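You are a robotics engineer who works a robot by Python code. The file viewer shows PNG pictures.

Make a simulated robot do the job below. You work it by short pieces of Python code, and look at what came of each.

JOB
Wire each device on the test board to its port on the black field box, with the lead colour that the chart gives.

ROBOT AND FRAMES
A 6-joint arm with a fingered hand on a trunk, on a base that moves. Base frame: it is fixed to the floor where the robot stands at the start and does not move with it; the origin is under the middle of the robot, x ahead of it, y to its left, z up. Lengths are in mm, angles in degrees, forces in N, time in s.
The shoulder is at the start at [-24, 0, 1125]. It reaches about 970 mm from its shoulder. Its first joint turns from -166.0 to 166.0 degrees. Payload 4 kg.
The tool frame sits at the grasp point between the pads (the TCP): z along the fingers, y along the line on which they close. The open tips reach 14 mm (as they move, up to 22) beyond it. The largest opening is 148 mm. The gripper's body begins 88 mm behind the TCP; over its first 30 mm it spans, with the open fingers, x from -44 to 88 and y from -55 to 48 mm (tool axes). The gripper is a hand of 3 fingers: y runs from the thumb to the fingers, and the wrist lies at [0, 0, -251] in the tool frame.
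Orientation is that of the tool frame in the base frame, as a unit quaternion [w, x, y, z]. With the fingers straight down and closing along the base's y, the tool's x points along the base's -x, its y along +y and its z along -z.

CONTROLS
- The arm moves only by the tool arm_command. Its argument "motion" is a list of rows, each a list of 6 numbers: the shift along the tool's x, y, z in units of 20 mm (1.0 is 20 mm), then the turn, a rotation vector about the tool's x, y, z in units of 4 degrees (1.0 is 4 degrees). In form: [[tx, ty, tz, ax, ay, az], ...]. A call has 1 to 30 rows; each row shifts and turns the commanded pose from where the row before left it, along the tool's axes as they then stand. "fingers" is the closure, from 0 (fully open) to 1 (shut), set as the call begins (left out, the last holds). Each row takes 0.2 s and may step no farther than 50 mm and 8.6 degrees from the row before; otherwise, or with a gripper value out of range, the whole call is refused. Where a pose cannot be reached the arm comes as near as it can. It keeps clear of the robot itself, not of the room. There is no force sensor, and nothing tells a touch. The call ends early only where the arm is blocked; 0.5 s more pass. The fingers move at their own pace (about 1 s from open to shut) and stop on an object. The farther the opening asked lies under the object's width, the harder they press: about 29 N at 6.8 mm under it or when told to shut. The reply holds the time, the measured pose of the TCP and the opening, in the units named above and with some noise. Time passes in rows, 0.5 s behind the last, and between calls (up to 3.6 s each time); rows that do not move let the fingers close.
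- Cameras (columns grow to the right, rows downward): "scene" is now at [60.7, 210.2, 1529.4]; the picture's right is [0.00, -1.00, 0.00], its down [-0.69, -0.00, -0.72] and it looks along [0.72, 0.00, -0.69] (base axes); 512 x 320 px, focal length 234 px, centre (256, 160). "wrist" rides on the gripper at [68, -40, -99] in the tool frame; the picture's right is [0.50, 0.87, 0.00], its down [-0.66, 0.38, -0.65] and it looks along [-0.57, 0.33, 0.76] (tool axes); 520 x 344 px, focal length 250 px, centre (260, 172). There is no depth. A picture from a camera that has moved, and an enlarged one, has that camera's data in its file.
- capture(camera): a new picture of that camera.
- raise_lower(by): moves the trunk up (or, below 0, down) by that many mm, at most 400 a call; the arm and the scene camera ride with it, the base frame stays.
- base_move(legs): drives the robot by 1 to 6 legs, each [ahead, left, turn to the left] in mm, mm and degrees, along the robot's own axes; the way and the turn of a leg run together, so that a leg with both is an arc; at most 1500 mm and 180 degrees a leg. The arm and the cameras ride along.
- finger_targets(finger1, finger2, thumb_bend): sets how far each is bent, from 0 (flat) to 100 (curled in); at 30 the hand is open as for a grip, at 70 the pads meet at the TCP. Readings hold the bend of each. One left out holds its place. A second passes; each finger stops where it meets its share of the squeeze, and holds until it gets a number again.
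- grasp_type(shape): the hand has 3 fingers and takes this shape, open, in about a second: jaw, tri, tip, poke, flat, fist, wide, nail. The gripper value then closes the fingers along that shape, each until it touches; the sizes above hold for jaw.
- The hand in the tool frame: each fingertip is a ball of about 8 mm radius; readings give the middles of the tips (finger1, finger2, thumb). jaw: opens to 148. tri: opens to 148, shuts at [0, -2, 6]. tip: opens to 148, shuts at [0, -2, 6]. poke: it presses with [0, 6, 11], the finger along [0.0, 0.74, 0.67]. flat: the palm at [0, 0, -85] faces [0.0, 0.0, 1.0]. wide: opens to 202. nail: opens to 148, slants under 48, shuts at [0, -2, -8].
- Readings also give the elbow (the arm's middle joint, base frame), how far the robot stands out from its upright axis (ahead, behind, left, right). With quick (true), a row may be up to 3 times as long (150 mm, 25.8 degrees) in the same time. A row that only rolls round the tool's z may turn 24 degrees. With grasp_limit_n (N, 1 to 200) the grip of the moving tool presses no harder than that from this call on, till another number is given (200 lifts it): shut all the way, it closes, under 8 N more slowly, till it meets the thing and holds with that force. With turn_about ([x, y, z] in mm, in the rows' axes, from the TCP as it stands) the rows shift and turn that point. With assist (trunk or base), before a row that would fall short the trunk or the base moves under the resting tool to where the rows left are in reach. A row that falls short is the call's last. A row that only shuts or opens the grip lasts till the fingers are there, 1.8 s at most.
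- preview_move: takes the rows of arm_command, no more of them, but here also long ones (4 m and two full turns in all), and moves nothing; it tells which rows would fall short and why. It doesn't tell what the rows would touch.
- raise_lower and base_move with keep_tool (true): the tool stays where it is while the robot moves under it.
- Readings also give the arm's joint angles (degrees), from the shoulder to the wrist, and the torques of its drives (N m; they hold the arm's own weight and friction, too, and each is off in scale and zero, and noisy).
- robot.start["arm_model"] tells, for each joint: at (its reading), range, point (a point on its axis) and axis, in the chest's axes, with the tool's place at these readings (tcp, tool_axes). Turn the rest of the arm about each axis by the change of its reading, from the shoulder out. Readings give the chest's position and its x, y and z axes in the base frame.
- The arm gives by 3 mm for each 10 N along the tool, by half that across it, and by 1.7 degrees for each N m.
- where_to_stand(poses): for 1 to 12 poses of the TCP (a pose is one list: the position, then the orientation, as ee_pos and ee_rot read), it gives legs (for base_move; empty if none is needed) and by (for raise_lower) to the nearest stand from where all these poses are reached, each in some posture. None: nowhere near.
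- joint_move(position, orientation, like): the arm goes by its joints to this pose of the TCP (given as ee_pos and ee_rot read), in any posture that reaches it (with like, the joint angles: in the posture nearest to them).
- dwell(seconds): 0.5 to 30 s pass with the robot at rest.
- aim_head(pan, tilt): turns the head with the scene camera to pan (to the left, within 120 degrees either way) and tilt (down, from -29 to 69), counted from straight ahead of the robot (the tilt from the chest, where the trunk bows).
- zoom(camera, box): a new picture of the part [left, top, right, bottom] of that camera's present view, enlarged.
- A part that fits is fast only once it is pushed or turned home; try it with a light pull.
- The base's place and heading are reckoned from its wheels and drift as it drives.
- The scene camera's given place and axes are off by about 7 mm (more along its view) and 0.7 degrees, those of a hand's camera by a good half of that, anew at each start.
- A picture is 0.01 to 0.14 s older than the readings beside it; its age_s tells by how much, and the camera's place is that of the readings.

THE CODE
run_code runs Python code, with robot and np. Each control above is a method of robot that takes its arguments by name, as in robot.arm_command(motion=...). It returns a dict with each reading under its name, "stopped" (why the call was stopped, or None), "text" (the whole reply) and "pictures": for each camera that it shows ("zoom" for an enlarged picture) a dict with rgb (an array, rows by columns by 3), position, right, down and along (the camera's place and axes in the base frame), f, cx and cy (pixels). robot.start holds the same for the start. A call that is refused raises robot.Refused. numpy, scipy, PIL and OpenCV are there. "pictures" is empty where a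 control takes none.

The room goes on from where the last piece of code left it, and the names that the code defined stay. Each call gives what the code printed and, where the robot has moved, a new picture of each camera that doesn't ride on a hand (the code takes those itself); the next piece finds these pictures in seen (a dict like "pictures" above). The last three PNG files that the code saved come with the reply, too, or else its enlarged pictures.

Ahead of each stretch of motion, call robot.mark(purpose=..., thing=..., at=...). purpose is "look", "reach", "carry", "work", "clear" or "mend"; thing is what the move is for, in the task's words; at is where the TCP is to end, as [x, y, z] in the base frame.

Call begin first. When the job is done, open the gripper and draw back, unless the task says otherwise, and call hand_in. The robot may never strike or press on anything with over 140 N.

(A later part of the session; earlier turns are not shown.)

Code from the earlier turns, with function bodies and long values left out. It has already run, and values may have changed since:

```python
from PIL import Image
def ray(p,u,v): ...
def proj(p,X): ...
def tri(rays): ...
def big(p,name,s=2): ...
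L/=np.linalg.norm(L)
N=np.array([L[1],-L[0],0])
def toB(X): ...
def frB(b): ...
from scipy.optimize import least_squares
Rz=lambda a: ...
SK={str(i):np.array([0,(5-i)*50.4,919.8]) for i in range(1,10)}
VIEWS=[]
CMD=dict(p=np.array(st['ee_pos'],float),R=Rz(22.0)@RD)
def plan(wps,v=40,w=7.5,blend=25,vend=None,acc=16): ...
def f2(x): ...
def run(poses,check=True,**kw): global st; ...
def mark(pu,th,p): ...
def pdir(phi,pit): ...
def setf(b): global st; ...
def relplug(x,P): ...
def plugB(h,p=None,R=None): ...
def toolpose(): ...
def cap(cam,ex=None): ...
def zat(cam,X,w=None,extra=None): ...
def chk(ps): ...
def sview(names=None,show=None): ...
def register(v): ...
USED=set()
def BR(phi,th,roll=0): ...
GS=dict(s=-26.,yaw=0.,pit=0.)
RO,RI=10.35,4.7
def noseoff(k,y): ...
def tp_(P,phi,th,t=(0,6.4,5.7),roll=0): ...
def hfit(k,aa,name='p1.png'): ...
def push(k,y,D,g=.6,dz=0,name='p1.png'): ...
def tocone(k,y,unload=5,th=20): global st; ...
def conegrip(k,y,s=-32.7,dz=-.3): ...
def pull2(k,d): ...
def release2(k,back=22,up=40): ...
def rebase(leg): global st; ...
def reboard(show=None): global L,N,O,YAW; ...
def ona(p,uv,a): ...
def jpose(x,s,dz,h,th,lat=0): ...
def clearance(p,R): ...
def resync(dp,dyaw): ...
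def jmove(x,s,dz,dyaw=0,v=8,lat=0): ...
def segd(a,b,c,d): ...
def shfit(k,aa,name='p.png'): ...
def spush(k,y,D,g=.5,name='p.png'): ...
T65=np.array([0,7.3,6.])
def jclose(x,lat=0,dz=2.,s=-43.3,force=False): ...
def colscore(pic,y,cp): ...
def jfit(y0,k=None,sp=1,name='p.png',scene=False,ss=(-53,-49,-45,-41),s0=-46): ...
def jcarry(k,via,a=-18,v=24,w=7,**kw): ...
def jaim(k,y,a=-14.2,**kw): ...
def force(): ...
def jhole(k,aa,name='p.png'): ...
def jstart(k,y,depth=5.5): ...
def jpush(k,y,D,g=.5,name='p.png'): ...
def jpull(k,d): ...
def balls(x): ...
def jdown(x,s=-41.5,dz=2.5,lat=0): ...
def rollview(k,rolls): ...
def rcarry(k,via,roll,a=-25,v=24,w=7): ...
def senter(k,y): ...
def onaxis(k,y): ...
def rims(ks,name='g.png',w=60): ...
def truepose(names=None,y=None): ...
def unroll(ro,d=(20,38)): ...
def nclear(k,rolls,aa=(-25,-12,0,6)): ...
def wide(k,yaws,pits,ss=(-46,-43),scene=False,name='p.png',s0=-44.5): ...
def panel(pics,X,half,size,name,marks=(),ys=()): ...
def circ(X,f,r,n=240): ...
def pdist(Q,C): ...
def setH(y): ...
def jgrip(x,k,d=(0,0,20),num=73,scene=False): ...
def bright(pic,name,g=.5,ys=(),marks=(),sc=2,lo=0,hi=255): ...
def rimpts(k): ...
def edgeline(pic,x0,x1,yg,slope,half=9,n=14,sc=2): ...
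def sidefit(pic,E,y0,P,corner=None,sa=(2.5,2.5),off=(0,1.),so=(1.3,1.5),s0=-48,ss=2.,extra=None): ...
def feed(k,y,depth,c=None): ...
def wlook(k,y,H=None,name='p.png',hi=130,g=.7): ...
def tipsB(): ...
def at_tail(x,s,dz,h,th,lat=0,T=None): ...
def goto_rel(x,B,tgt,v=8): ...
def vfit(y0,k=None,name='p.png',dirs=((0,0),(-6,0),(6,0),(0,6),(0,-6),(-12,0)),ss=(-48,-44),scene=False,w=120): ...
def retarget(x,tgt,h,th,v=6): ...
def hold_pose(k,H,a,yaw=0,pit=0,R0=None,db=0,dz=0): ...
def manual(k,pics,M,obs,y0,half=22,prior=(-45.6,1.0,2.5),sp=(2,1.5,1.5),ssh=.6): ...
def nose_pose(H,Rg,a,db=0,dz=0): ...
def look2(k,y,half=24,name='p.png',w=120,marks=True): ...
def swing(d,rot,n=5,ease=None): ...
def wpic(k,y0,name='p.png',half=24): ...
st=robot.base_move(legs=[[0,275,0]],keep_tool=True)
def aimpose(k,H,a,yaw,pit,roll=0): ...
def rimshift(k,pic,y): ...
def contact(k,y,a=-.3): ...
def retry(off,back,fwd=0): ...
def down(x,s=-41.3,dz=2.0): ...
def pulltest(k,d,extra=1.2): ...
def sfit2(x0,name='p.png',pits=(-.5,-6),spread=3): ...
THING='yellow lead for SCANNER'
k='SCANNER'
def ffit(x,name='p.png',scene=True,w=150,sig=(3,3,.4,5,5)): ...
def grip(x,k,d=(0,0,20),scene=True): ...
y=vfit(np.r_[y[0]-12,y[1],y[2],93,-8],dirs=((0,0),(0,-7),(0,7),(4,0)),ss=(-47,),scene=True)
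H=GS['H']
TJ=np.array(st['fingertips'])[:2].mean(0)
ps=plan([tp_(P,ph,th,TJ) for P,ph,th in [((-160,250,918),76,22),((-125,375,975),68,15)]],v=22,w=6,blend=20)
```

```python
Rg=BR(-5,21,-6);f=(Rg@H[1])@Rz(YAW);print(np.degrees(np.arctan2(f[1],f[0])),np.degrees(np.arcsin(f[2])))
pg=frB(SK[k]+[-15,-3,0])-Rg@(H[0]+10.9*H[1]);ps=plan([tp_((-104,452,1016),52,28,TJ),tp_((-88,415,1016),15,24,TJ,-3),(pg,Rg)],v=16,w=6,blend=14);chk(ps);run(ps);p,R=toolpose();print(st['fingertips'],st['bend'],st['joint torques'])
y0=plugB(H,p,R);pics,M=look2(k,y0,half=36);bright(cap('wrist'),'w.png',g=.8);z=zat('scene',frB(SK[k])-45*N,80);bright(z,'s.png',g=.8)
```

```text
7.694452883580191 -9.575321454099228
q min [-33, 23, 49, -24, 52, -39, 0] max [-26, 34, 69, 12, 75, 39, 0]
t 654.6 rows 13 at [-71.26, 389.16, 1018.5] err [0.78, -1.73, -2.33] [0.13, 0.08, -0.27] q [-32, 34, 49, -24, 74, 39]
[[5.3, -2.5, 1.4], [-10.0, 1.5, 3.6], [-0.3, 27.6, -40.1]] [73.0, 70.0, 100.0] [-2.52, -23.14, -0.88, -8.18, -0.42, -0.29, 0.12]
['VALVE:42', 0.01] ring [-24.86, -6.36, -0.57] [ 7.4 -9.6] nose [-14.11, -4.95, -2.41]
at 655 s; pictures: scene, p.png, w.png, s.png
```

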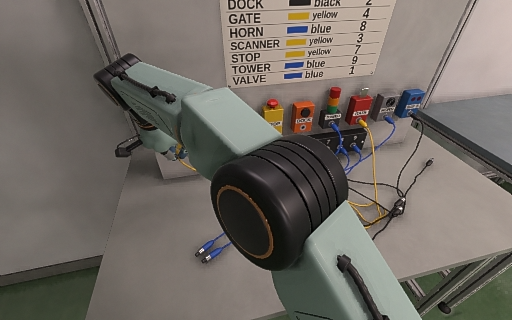

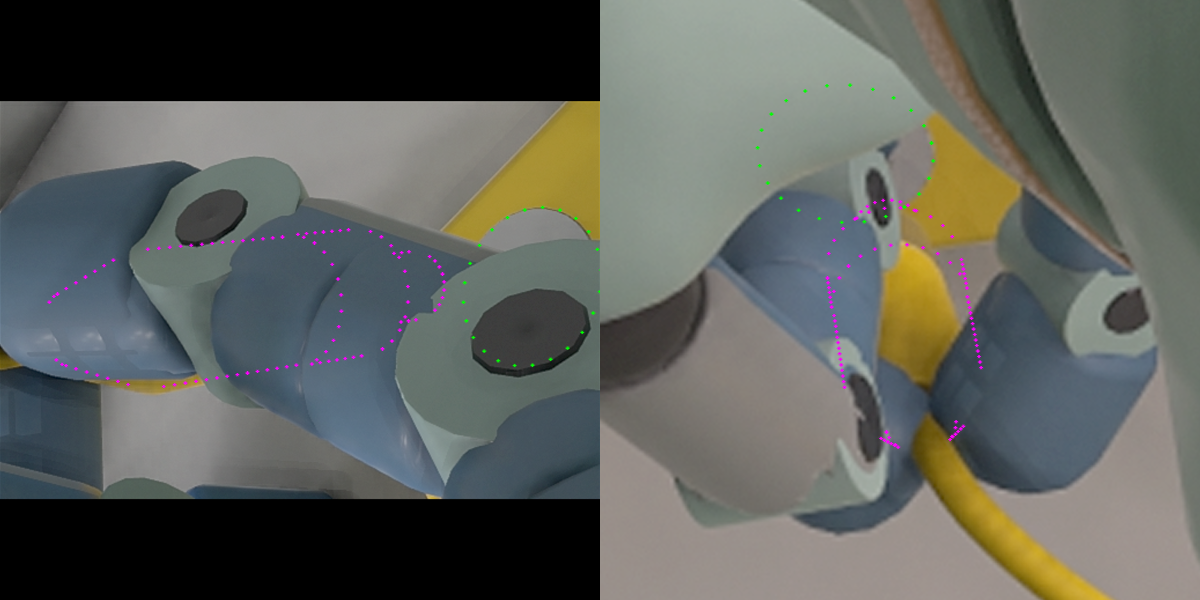

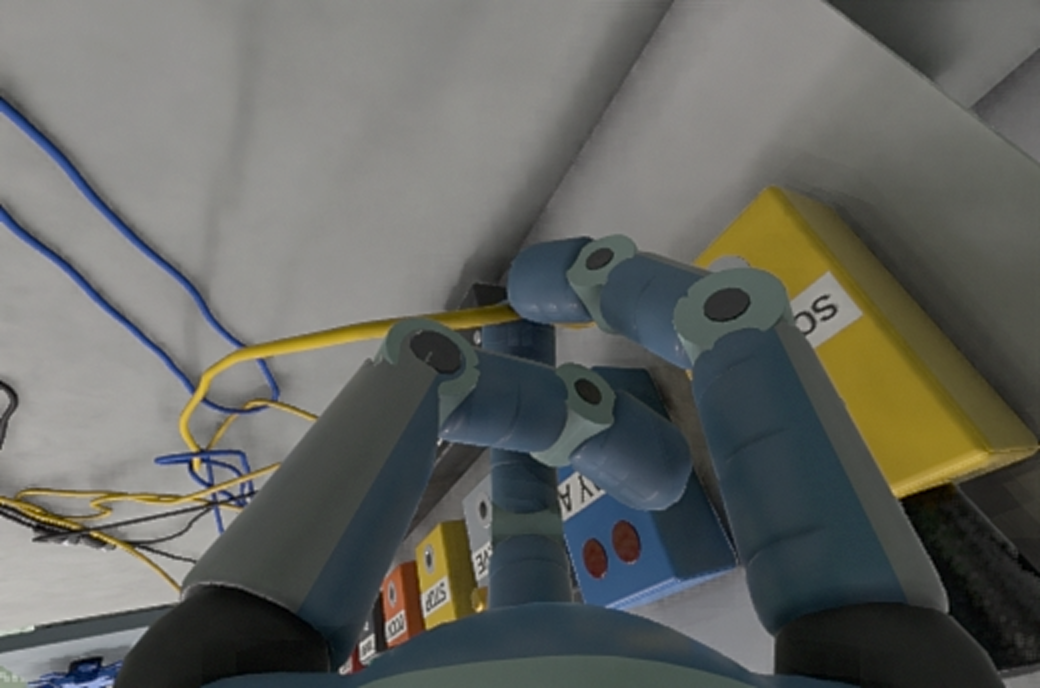

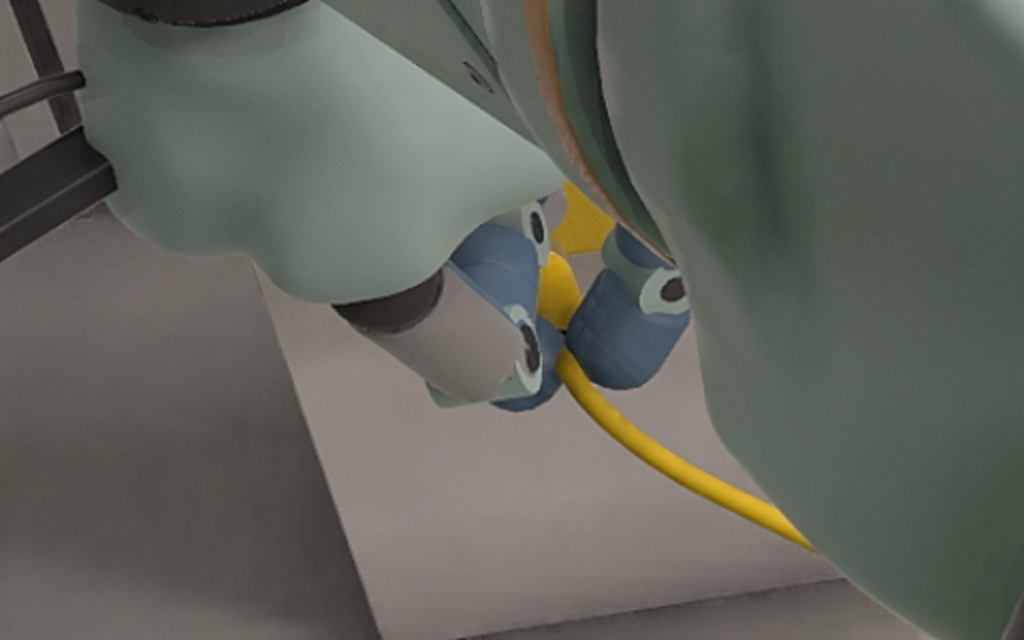

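```python
def look3(k,y,hw=30,hs=18,name='p.png',sw=-14,ss=-2):
    p,R,ex,ks=truepose(None,y);n=len(VIEWS);exs=None
    if sview([q for q in SK if q not in USED and q!=k]): exs,_=register(VIEWS[-1])
    del VIEWS[n:];f=pdir(*y[3:5]);Xw=frB(y[:3])+sw*f;Xs=frB(y[:3])+ss*f;pics=[zat('wrist',Xw,140,ex),zat('scene',Xs,44,exs)];M=[];ims=[]
    for q,X,h in zip(pics,(Xw,Xs),(hw,hs)):
        M+=panel([q],X,h,600,name,ys=[y],marks=rimpts(k));ims.append(np.array(Image.open(name)))
    Image.fromarray(np.hstack(ims)).save(name);GS['look']=(Xw,Xs,hw,hs);print(ks,'ring',f2(y[:3]-SK[k]),y[3:].round(1),'nose',f2(noseoff(k,y)));return pics,M
def redraw(pics,y,name='p.png'):
    Xw,Xs,hw,hs=GS['look'];ims=[]
    for q,X,h in zip(pics,(Xw,Xs),(hw,hs)): panel([q],X,h,600,name,ys=[y]);ims.append(np.array(Image.open(name)))
    Image.fromarray(np.hstack(ims)).save(name)
def manual(k,pics,M,obs,y0,prior=(-46.5,0,2.),sp=(2,1.5,1.5),ssh=(.6,.6),halves=None):
    p_,R_,ex,ks=truepose(None,y0);P=p_+R_@np.array(st['fingertips'])[:2].mean(0);halves=halves or GS['look'][2:]
    def res(z):
        y=z[:5];X=frB(y[:3]);f=pdir(*y[3:5]);r=[]
        for i,(p,(c,s,size),ob) in enumerate(zip(pics,M,obs)):
            px=size/2/halves[i];sh=z[5+2*i:7+2*i]*px;pr=lambda P:(proj(p,P)-c)*s+size/2+sh
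            for key,Q in ob.items():
                Q=np.array(Q,float)
                if key=='rim': r.append(pdist(Q,pr(circ(frB(SK[k]),N,RO)))/px/.15)
                elif key=='front': r.append(pdist(Q,pr(circ(X,f,7.7)))/px/.2)
                elif key=='rear': r.append(pdist(Q,pr(circ(X-11.1*f,f,7.75)))/px/.2)
                elif key=='nose': r.append(pdist(Q,pr(circ(X+10.6*f,f,4.1)))/px/.2)
                elif key=='corner':
                    o,d=ray(p,*((Q[0]-size/2-sh)/s+c));r.append([(np.linalg.lstsq(np.c_[f,-d],o-X,rcond=None)[0][0]+35.2)/1.2])
                else:
                    for q in Q:
                        o,d=ray(p,*((q-size/2-sh)/s+c));n=np.cross(d,f);r.append([(abs((X-o)@n)/np.linalg.norm(n)-7.75)/.15])
        return np.r_[np.concatenate(r),z[5:]/np.repeat(ssh,2)[:len(z)-5],(y-y0)/[8,8,8,15,15],(relplug(y,P)-prior)/sp]
    s=least_squares(res,np.r_[y0,np.zeros(2*len(pics))]);y=s.x[:5]
    print(ks,'ring',f2(y[:3]-SK[k]),'ang',y[3:].round(1),'nose',f2(noseoff(k,y)),'shift',s.x[5:].round(1),'rms',np.sqrt((s.fun**2).mean()).round(2),'sd',np.sqrt(np.diag(np.linalg.pinv(s.jac.T@s.jac)))[:5].round(1),'P',relplug(y,P).round(1))
    f=pdir(*y[3:5])@R_;GS.update(p=p_,R=R_,y=y,H=((frB(y[:3])-p_)@R_,f),s=relplug(y,P)[0]);print('in hand yaw %.1f tilt %.1f'%(np.degrees(np.arcsin(f[0])),np.degrees(np.arctan2(f[2],f[1]))));return y
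pics,M=look3(k,y0,hw=34,hs=17,sw=-8,ss=-2)
```

```text
['VALVE:43', 0.01] ring [-24.86, -6.36, -0.57] [ 7.4 -9.6] nose [-14.11, -4.95, -2.41]
at 655 s; pictures: p.png
```

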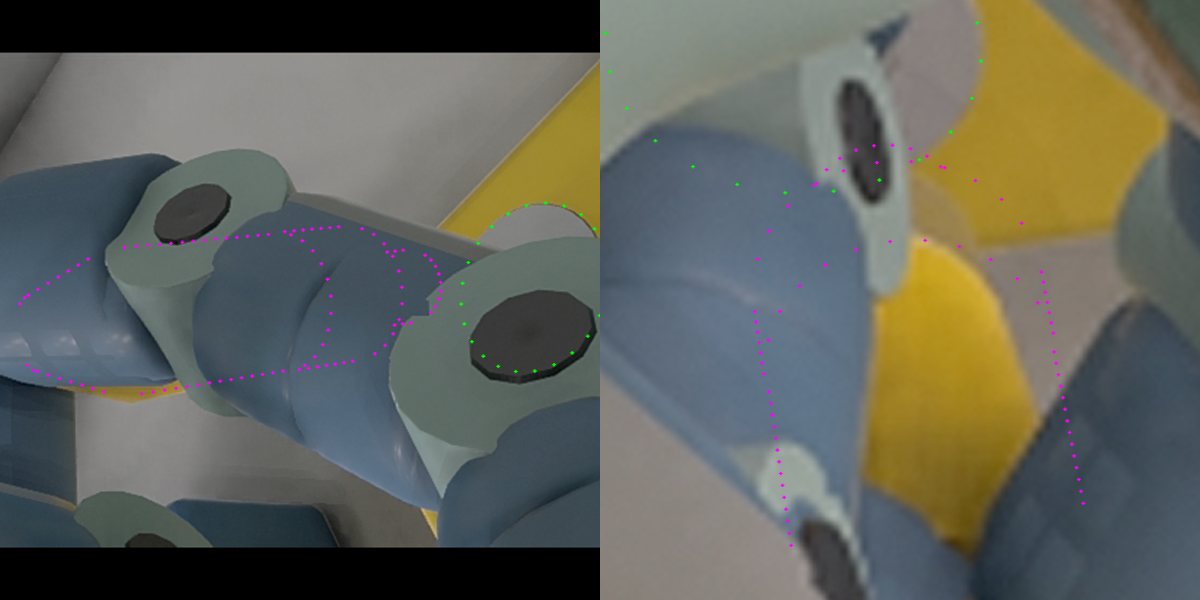

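```python
obs=[dict(corner=[(133,402)],side=[(140,401),(160,397),(180,392)],rim=[(485,232),(515,210),(545,203),(578,211)]),dict(rear=[(315,239),(345,247),(372,268),(392,295)],side=[(405,330),(420,372),(435,412)],front=[(315,173),(340,192),(362,218),(377,246)],rim=[(377,10),(383,45),(378,90),(358,128),(325,158)])]
y=manual(k,pics,M,obs,np.r_[y0[:3]+[0,4,0],12,-9],prior=(-46,0,.5));redraw(pics,y)
```

```text
['VALVE:44', 0.01] ring [-25.33, -3.17, 0.68] ang [ 11.1 -10.1] nose [-14.71, -1.08, -1.24] shift [-0.  -0.1  0.2  0. ] rms 0.41 sd [0.7 0.2 0.6 0.5 1. ] P [-47.2  -1.9  -0.6]
in hand yaw 17.1 tilt 29.7
at 655 s; pictures: p.png
```

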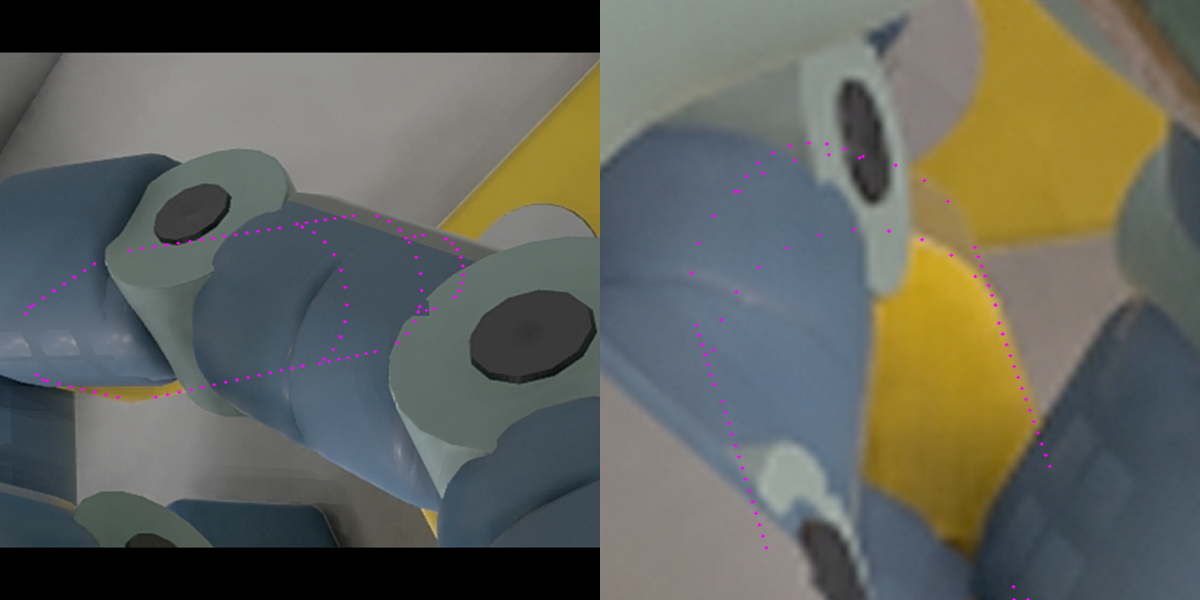

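```python
def tomouth(k,y,a=-3.5,**kw):
    H=GS['H'];o=noseoff(k,y);GS['tq']=np.array(st['joint torques']);mark('work',THING,CMD['p']+(11-o[0])*N);p0=CMD['p'].copy();R0=CMD['R'];c=-o[1]*L-[0,0,o[2]];D=a-o[0];n=max(2,int(np.ceil(max(D,np.linalg.norm(c))/5)))
    run([(p0+D*u*N+c*min(1,u*1.3),R0) for u in np.arange(1,n+1)/n]);p,R,ex,ks=truepose(None,y);y0=plugB(H,p,R);print(st['fingertips'],st['bend'],force());return (y0,)+look3(k,y0,**kw)
y0,pics,M=tomouth(k,y,hw=34,hs=17,sw=-8,ss=-2)
```

```text
t 655.5 rows 3 at [-57.98, 389.76, 1020.5] err [2.33, -1.45, -1.02] [0.13, 0.11, -0.23] q [-32, 36, 44, -23, 77, 38]
[[5.3, -2.5, 1.4], [-10.0, 1.5, 3.6], [-0.3, 27.6, -40.1]] [73.0, 70.0, 100.0] [-0.1  0.1 -0. ]
['VALVE:44', 0.01] ring [-13.29, -1.92, 2.6] [ 11.1 -10.1] nose [-2.67, 0.17, 0.67]
at 656 s; pictures: scene, p.png
```

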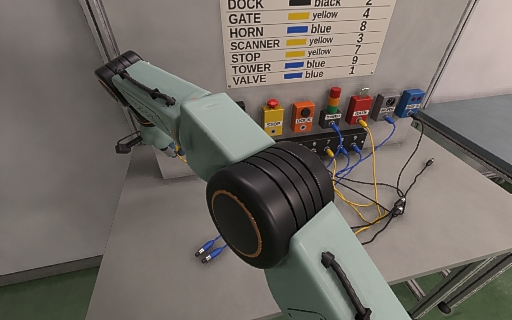

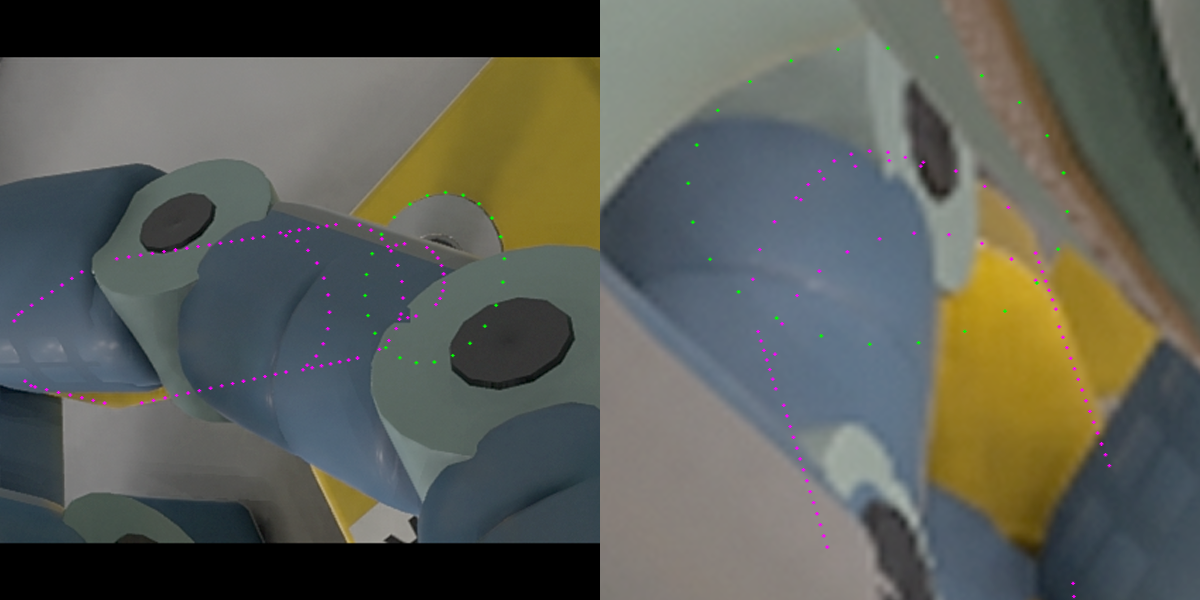

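```python
def feed2(k,y,depth=3.3,**kw):
    H=GS['H'];o=noseoff(k,y);p0=CMD['p'].copy();R0=CMD['R'];c=-o[1]*L-[0,0,o[2]];D=depth-o[0];f=pdir(*y[3:5]);t=(f/(f@N)-N)
    run([(p0+D*u*N+c+t*max(0,o[0]+D*u-1)*.6,R0) for u in (.3,.65,1)]);p,R,ex,ks=truepose(None,y);y0=plugB(H,p,R);print(st['fingertips'],st['bend'],'F',force());return (y0,)+look3(k,y0,**kw)
y0,pics,M=feed2(k,y0,hw=34,hs=17,sw=-8,ss=-2)
```

```text
t 656.6 rows 3 at [-53.65, 390.61, 1019.5] err [1.2, -1.37, -0.85] [0.17, 0.12, -0.19] q [-32, 38, 41, -23, 78, 37]
[[5.3, -2.5, 1.4], [-10.0, 1.5, 3.6], [-0.3, 27.6, -40.1]] [73.0, 70.0, 100.0] F [1.5 0.5 0.1]
['VALVE:44', 0.01] ring [-8.31, -1.85, 2.42] [ 11.2 -10.1] nose [2.31, 0.25, 0.49]
at 657 s; pictures: scene, p.png
```

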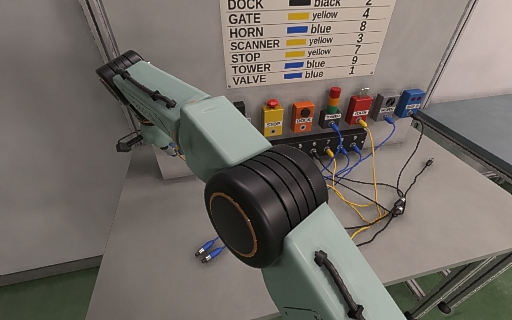

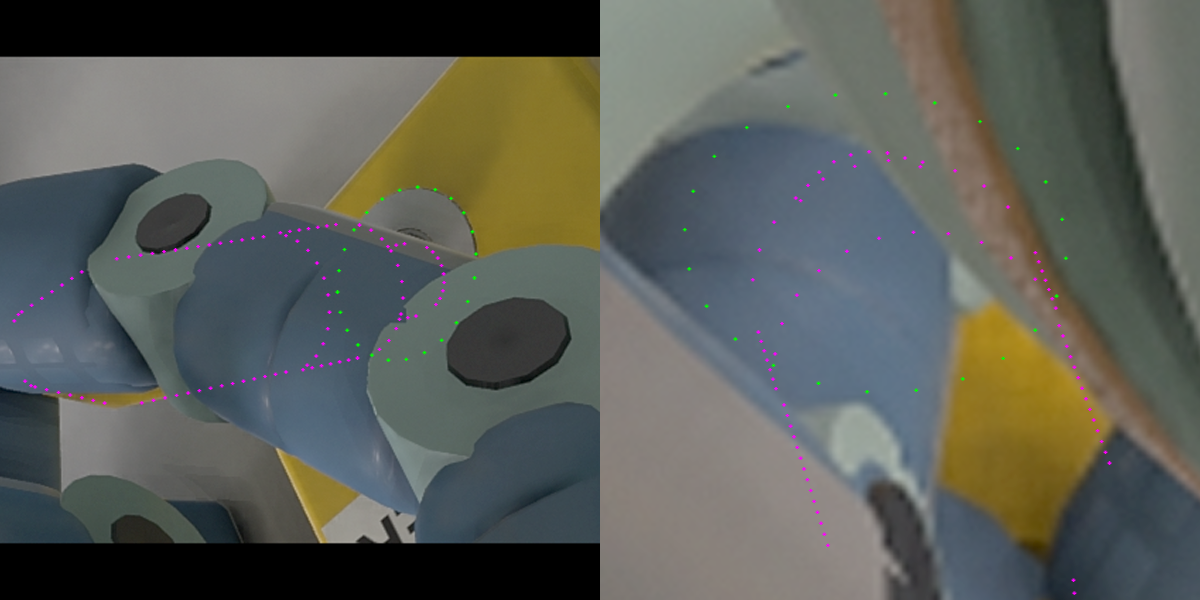

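```python
def pinchB():
    p,R,ex,ks=truepose();return toB(p+R@np.array(st['fingertips'])[:2].mean(0))-SK[k]
P=pinchB();print(f2(P));swing((5.5,-1.2-P[1],.0-P[2]),(3,7,-5),ease=lambda u:u**.8);pics,M=wpic(k,np.r_[SK[k]+[-6,0,0],0,0],half=34)
```

```text
[-53.67, -12.74, 10.15]
t 658.4 rows 5 at [-50.9, 402.87, 1010.0] err [-1.48, -1.07, -0.36] [-0.05, 0.31, -0.13] q [-33, 34, 52, -29, 67, 49]
[[3.2, -4.3, -0.1], [-9.4, -1.4, 2.9], [-0.3, 27.6, -40.1]] [74.0, 71.0, 100.0] F [ 4.9  1.2 -0.2]
['VALVE:39', 0.0] P [-53.11, -0.76, 0.18]
at 658 s; pictures: scene, p.png
```

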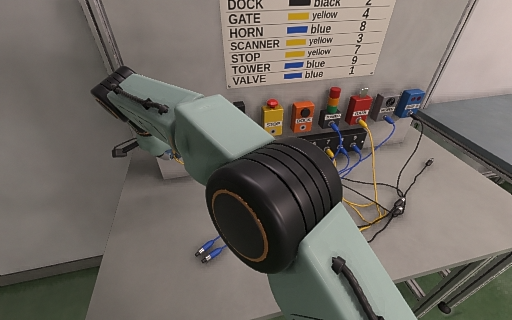

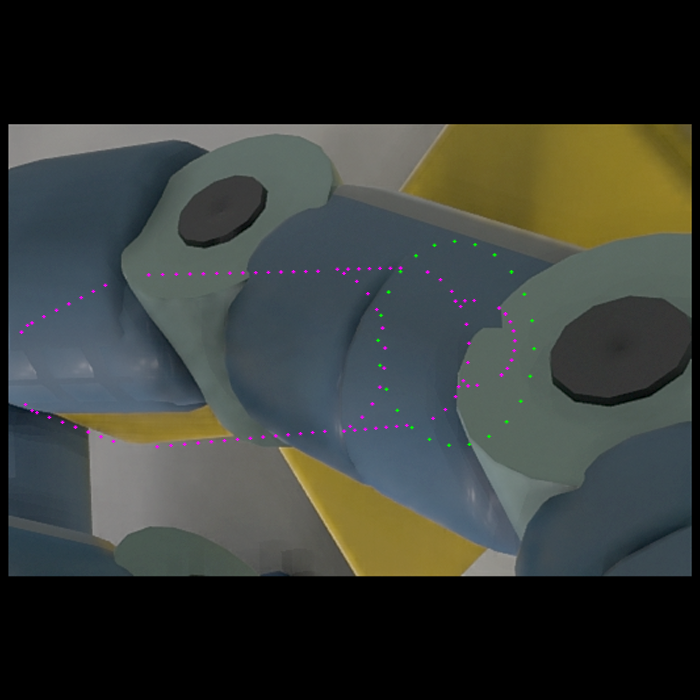

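```python
swing((11,0,.3),(2,-4,10),n=4);pics,M=wpic(k,np.r_[SK[k]+[-.3,0,0],0,0],half=30)
```

```text
t 659.6 rows 4 at [-40.09, 400.8, 1009.5] err [-2.23, -2.88, -0.88] [0.05, -0.11, -0.44] q [-30, 36, 47, -20, 68, 34]
[[4.0, -6.5, -1.3], [-11.2, -3.9, 1.4], [-0.3, 27.6, -40.1]] [75.0, 71.0, 100.0] F [10.1  2.  -0.2]
['VALVE:45', 0.01] P [-45.0, -2.98, 0.72]
at 660 s; pictures: scene, p.png
```

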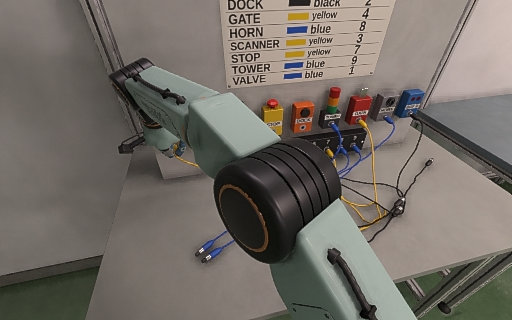

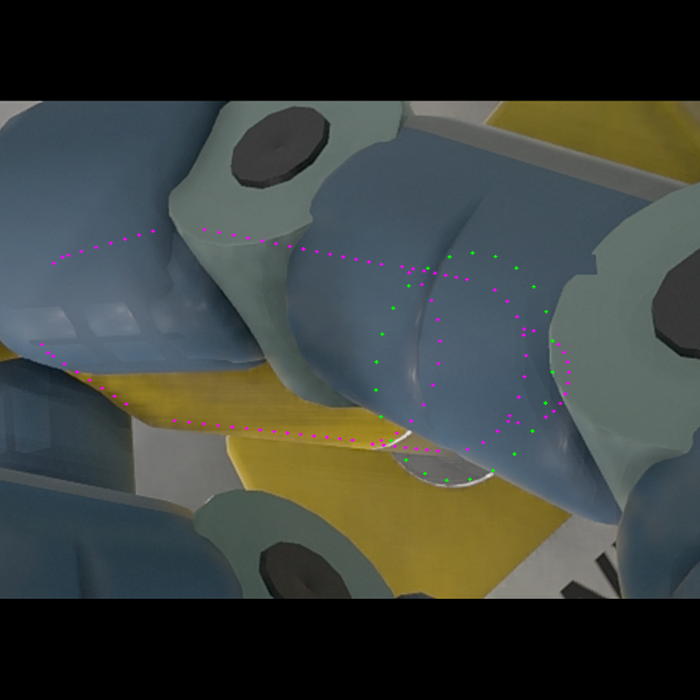

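```python
swing((5,1,0),(0,0,0),n=2);pics,M=wpic(k,np.r_[SK[k]+[-.3,0,0],0,0],half=22)
```

```text
t 660.6 rows 2 at [-36.47, 401.5, 1011.2] err [-3.45, -3.0, 0.74] [0.02, -0.07, -0.54] q [-30, 37, 45, -19, 69, 33]
[[3.8, -8.9, -2.2], [-11.6, -5.8, 1.3], [-0.3, 27.6, -40.1]] [75.0, 72.0, 100.0] F [14.9  3.5  1.3]
['VALVE:49', 0.01] P [-44.24, -2.3, 0.7]
at 661 s; pictures: scene, p.png
```

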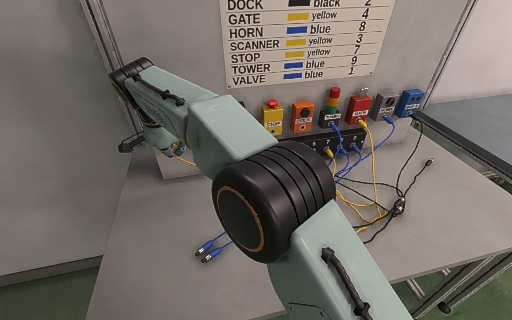

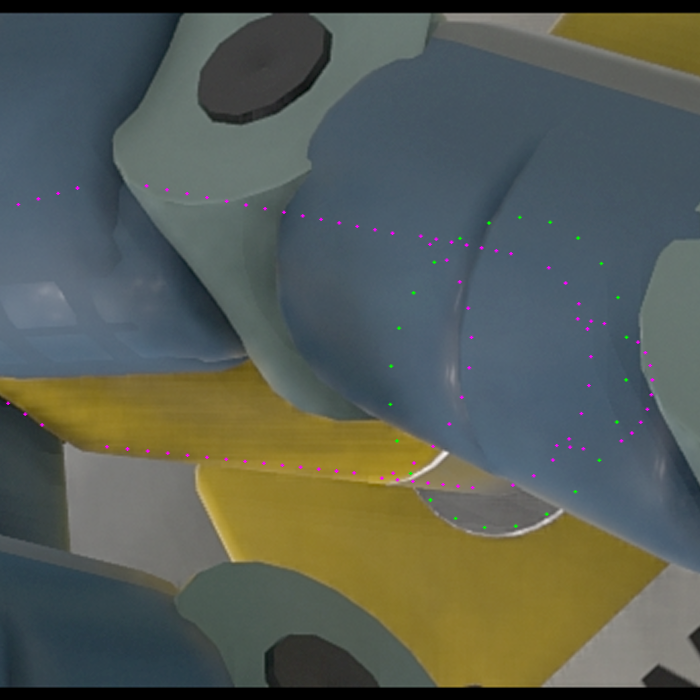

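```python
pics,M=pulltest(k,21,extra=0)
```

```text
t 661.9 rows 4 at [-49.97, 401.96, 1008.9] err [4.06, -2.82, -1.5] [0.09, -0.32, -0.39] q [-31, 33, 52, -20, 65, 35]
[[4.3, 0.4, 1.7], [-10.4, 3.3, 5.2], [0.2, 28.2, -37.3]] [73.0, 69.0, 100.0] F [-6.2  1.8 -0.4]
['VALVE:40', 0.01] P [-47.34, -1.75, -0.21]
at 662 s; pictures: scene, p.png
```

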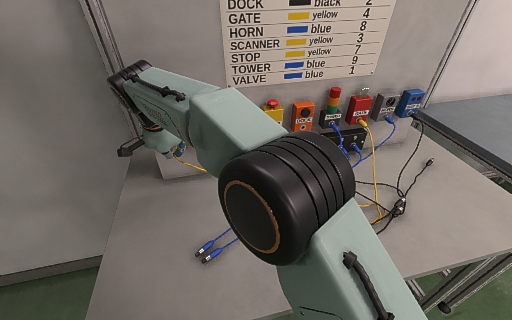

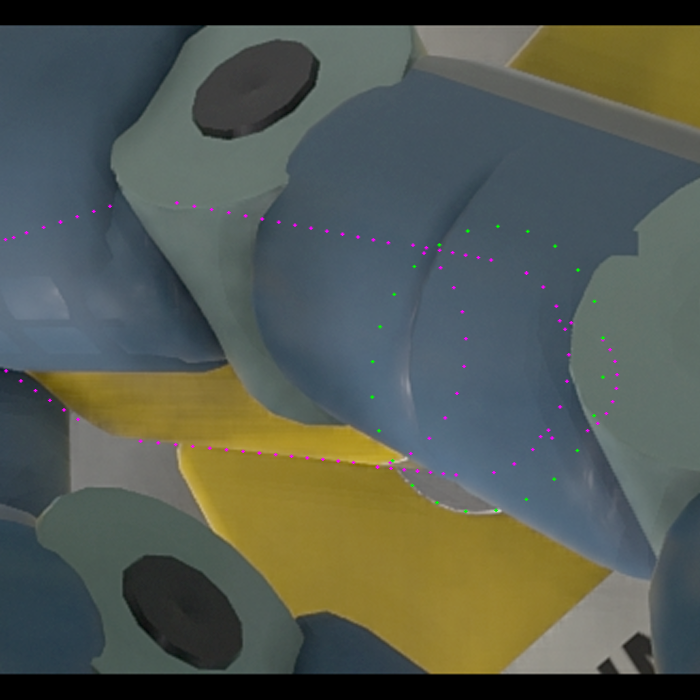

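```python
USED.add('SCANNER');W0=cap('wrist');S0=cap('scene');x=sfit2((-283,345,120),name='p1.png',pits=(-.5,));xl=sfit2((-262,363,127),name='p2.png',pits=(-.5,))
print('neighbour tail',relplug(x,frB(xl[:3])-44*pdir(xl[3],0)),'ring',relplug(x,frB(xl[:3])))
pg,Rg=jpose(x,-41.3,2.6,x[3],27)
wp=[tp_((-56,400,1038),2,26,T65),tp_((-150,385,1035),40,27,T65),tp_((-262,320,945),105,27,T65),(pg+[0,0,34],Rg),(pg+[0,0,15],Rg)];ps=plan(wp,v=34,w=8,blend=18);chk(ps);bright(W0,'w.png',g=.8)
```

```text
[-288.12, 349.11, 857.19, 115.65, -0.11] [3030, 2257, 1544, 466] tail [-269.07, 309.44, 857.27]
[-266.69, 364.21, 857.17, 122.83, -0.04] [2899, 2897, 2075, 613] tail [-242.83, 327.24, 857.2]
neighbour tail [-39.3 -31.4  -0.1] ring [  4.3 -25.9  -0. ]
q min [-31, 7, 55, -20, 47, -121, 0] max [-11, 31, 102, 28, 65, 34, 0]
at 662 s; pictures: p1.png, p2.png, w.png
```

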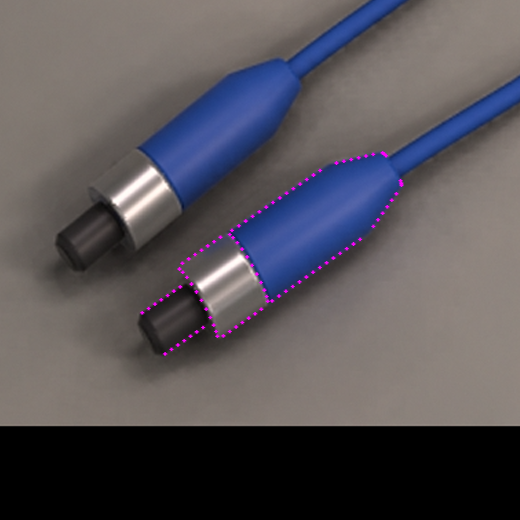

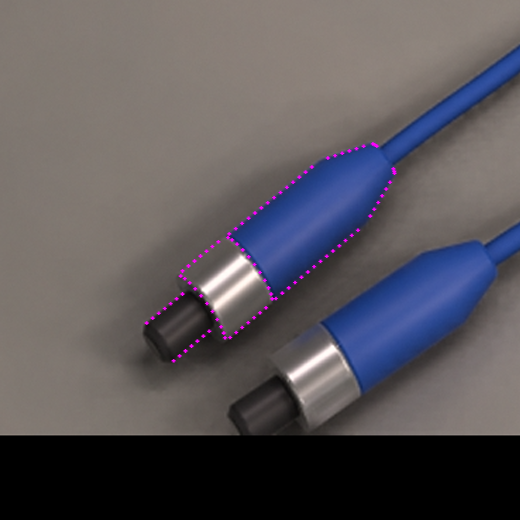

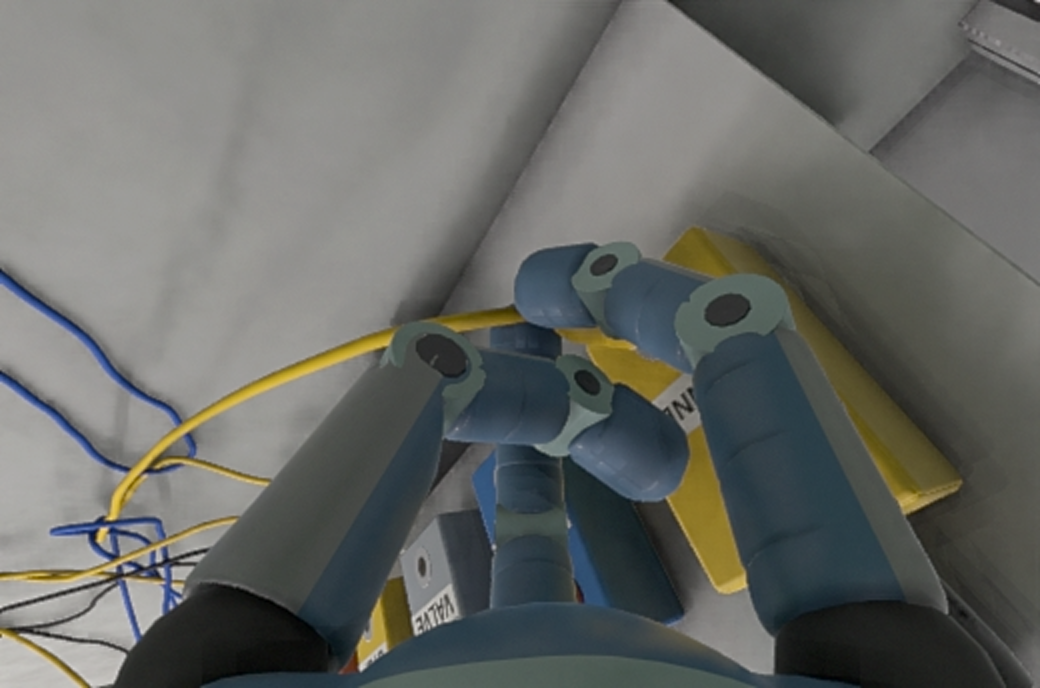

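```python
xB=x.copy();x=xl.copy();mark('clear',THING,CMD['p']+[0,0,30]);setf([64,64,None]);THING='blue lead for port 1';k='1';pg,Rg=jpose(x,-41.3,2.6,x[3],27);mark('reach',THING,pg)
wp=[tp_((-52,400,1040),2,26,T65),tp_((-150,390,1040),42,27,T65),tp_((-238,330,945),112,27,T65),(pg+[0,0,34],Rg),(pg+[0,0,15],Rg)];ps=plan(wp,v=34,w=8,blend=16);chk(ps);run(ps);setf([66,66,None]);xs=x.copy();x=ffit(xs,scene=False,sig=(4,4,.2,1,.3));big(cap('scene'),'s.png')
```

```text
bend [64.0, 64.0, 100.0] tips [[17.0, 9.9, 6.2], [-17.1, 10.3, 6.5], [0.2, 28.2, -37.3]] 
q min [-31, 9, 54, -20, 48, -123, 0] max [-12, 31, 92, 27, 68, 34, 0]
t 667.3 rows 19 at [-237.31, 321.03, 874.9] err [1.49, -0.97, -1.39] [-0.21, 0.4, -0.16] q [-13, 24, 92, 25, 66, -123]
bend [66.0, 66.0, 100.0] tips [[14.0, 7.9, 6.0], [-13.9, 7.6, 6.1], [0.2, 28.2, -37.3]] 
[] [-266.63, 365.23, 857.18, 123.18, -0.05] inl 24/24 balls [[-43.0, 14.1, 16.5], [-43.5, -13.8, 16.1]] hand-cmd [1.46, -0.84, -1.41]
at 668 s; pictures: scene, p.png, s.png
```

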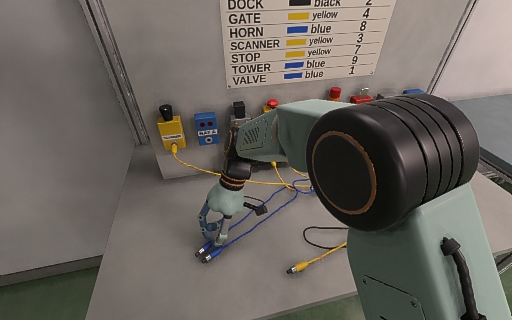

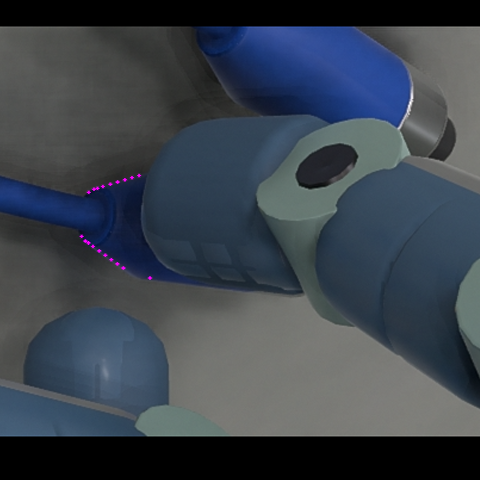

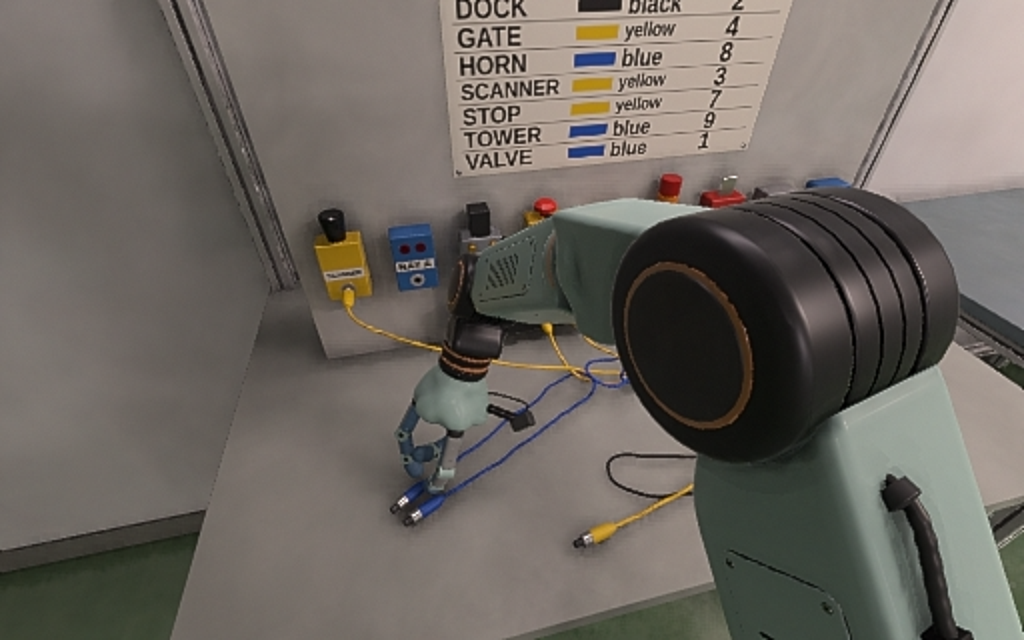

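```python
S1=cap('scene');GS['tq']=np.array(st['joint torques']);goto_rel(x,GS['B'].mean(0),(-41.5,0,2.3),v=7);x3=ffit(x,scene=False,sig=(3,3,.25,3,.4));F=force();print(F)
m=GS['B'].mean(0)
if abs(m[0]+41.5)<1.8 and abs(m[1])<1.6 and m[2]<3.7 and F[2]>-7: y=grip(x3,k,d=(0,0,22))
# the SCANNER strand
sp_=np.array([(350,313),(362,324),(395,337),(440,349),(497,364),(540,367),(580,370),(615,373)])/2;tt=np.linspace(0,len(sp_)-1,300);SP=np.stack([np.interp(tt,np.arange(len(sp_)),sp_[:,j]) for j in (0,1)],1)
for uv in [(370,343),(300,368),(240,397),(190,424),(150,455),(120,492)]:
    r0=ray(W0,uv[0]/2,uv[1]/2);C=[tri([r0,ray(S1,*q)]) for q in SP];c=min(C,key=lambda c:c[1][0]);print(uv,toB(c[0]).round(),round(c[1][0],1))
```

```text
t 669.3 rows 3 at [-239.39, 322.84, 862.8] err [0.73, -0.8, 0.34] [-0.19, 0.32, -0.27] q [-13, 24, 92, 25, 64, -123]
[] [-266.32, 365.72, 857.29, 123.15, 0.05] inl 36/36 balls [[-41.0, 15.0, 4.2], [-41.6, -12.9, 3.8]] hand-cmd [0.73, -0.8, 0.34]
[ 0.5  0.3 -3. ]
(370, 343) [111. -33. 632.] 0.0
(300, 368) [-93. 344. 985.] 0.0
(240, 397) [-87. 204. 895.] 0.0
(190, 424) [-110.  207.  916.] 1.1
(150, 455) [-127.  223.  941.] 0.0
(120, 492) [-132.  346. 1022.] 0.0
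at 669 s; pictures: scene, p.png
```

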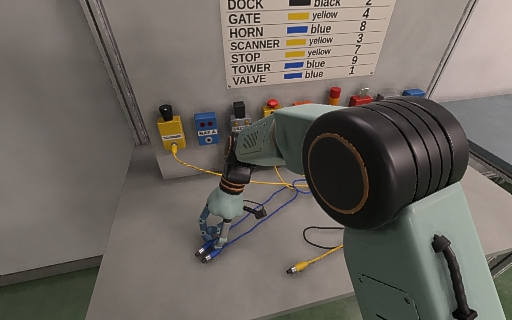

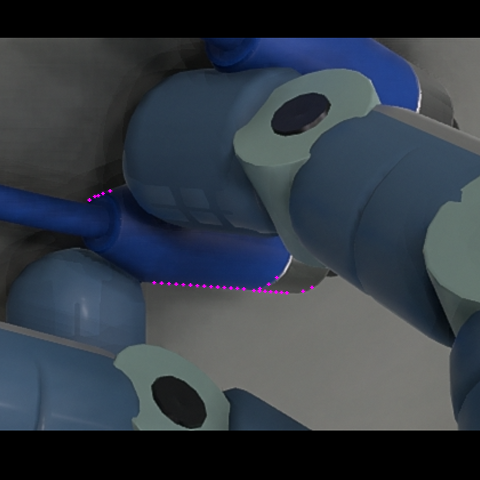

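```python
y=grip(x3,k,d=(1,-2,22));bright(cap('wrist'),'w.png',g=.8)
```

```text
bend [72.0, 71.0, 100.0] tips [[8.3, 1.0, 1.8], [-9.3, 1.5, 1.1], [-0.2, 27.7, -39.9]] 
F [ 1.1 -0.5 -2.9]
t 671.3 rows 3 at [-239.04, 319.14, 884.8] err [0.08, -1.98, -0.33] [-0.24, 0.2, -0.31] q [-13, 23, 91, 25, 67, -122]
[] sc [3267, 2607, 1550, 1018] inl 110/110 sd [0.17, 0.05, 0.22, 0.37, 0.53] balls [[-45.7, 8.5, 2.8], [-45.9, -10.0, 3.3]] in hand: yaw 0.6 tilt 21.8 | ang [123.1, 5.1] [-264.66, 358.42, 883.89] [[8.6, 0.0, 2.1], [-9.9, 0.2, 1.5]] [72.0, 71.0, 100.0]
at 671 s; pictures: scene, p.png, w.png
```

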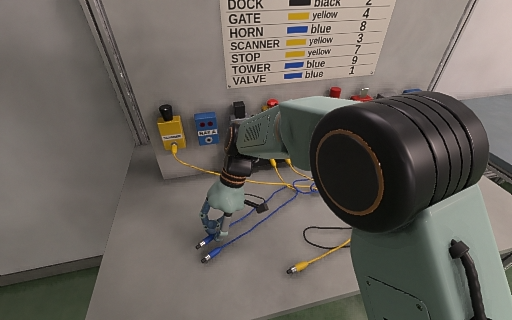

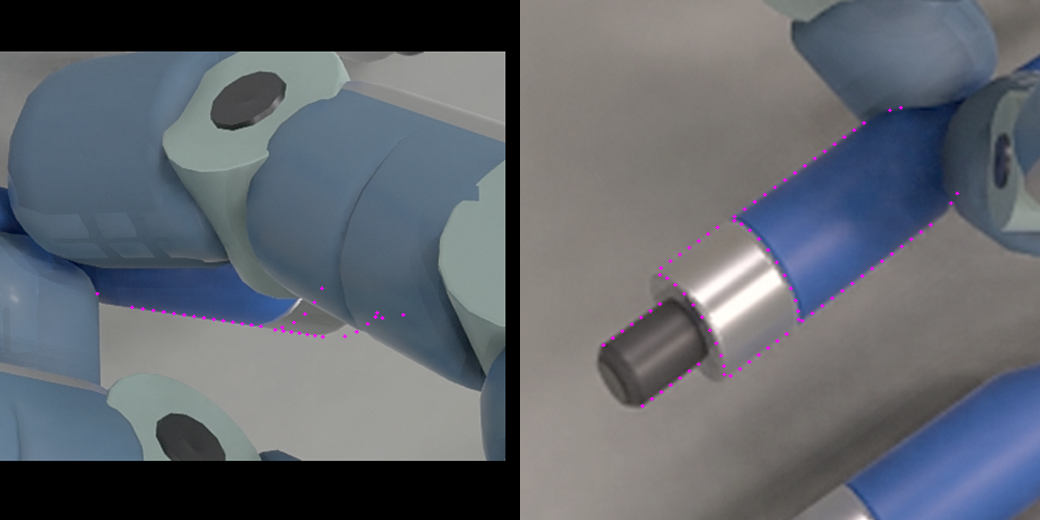

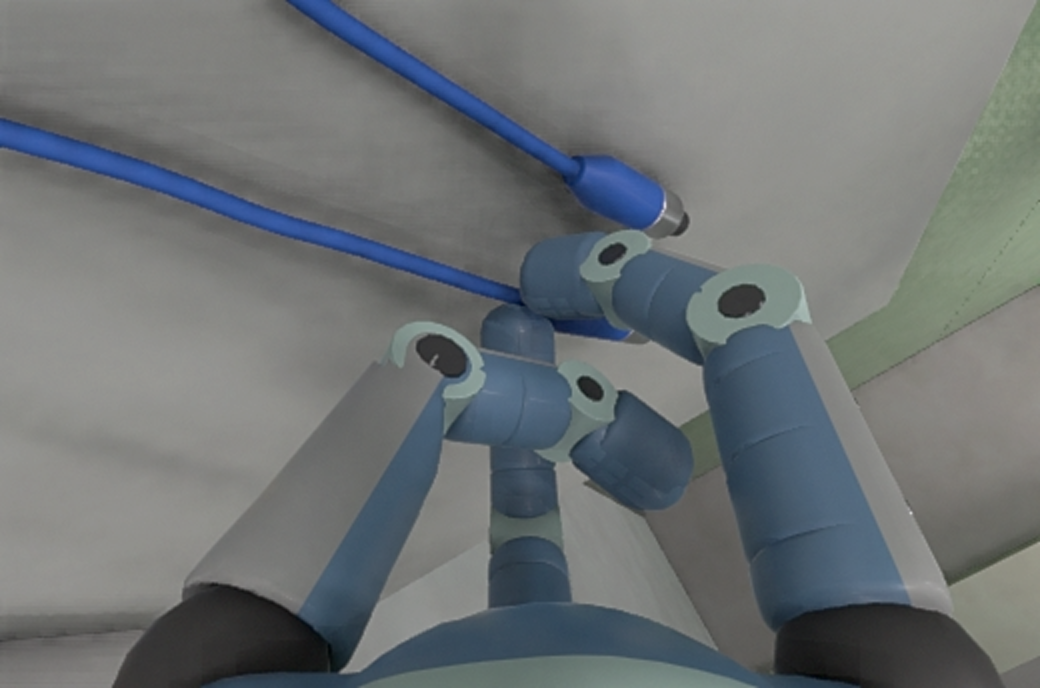

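```python
H=GS['H'];PR=relplug(y,tipsB().mean(0));TJ=np.array(st['fingertips'])[:2].mean(0);Rg=BR(0,16,6)
pg=frB(SK[k]+[-15,0,3])-Rg@(H[0]+10.9*H[1])
ps=plan([tp_(P,ph,th,TJ,ro) for P,ph,th,ro in [((-222,312,940),98,27,0),((-168,268,1003),48,26,0),((-100,220,992),10,21,2),((-77,209,950),2,17,5)]]+[(pg,Rg)],v=24,w=7.5,blend=18);chk(ps);run(ps);p,R=toolpose();print(st['fingertips'],st['bend'])
y=vfit(plugB(H,p,R),k,dirs=((0,0),(0,-8),(8,0),(8,-8),(0,-15),(-8,-8)),ss=(-46,),name='p1.png');bright(cap('wrist'),'w.png',g=.8);pics,M=look3(k,y,hw=28,hs=22,sw=-12,ss=-6)
```

```text
q min [-12, 5, 81, 0, 46, -120, 0] max [-7, 23, 98, 29, 66, 6, 0]
t 675.6 rows 20 at [-72.41, 203.46, 913.4] err [-0.2, -2.88, -2.9] [-0.17, -0.24, -0.01] q [-7, 23, 81, 3, 47, 6]
[[6.8, -0.1, 1.8], [-9.9, 0.2, 1.5], [-0.2, 27.7, -39.9]] [72.0, 71.0, 100.0]
[] sc [1344, 1341, 1339, 661] inl 39/39 sd [1.82, 0.99, 1.54, 0.73, 0.96] balls [[-44.3, 6.9, 4.2], [-43.5, -9.8, 2.9]] in hand: yaw -2.0 tilt 20.7 | ang [-1.5, -4.6] ring [-27.85, -5.76, 1.69] nose [-16.89, -6.06, 0.8] [[6.8, -0.1, 1.8], [-9.9, 0.2, 1.5]] [72.0, 71.0, 100.0]
[] ring [-27.85, -5.76, 1.69] [-1.5 -4.6] nose [-16.89, -6.06, 0.8]
at 676 s; pictures: scene, p1.png, w.png, p.png
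```

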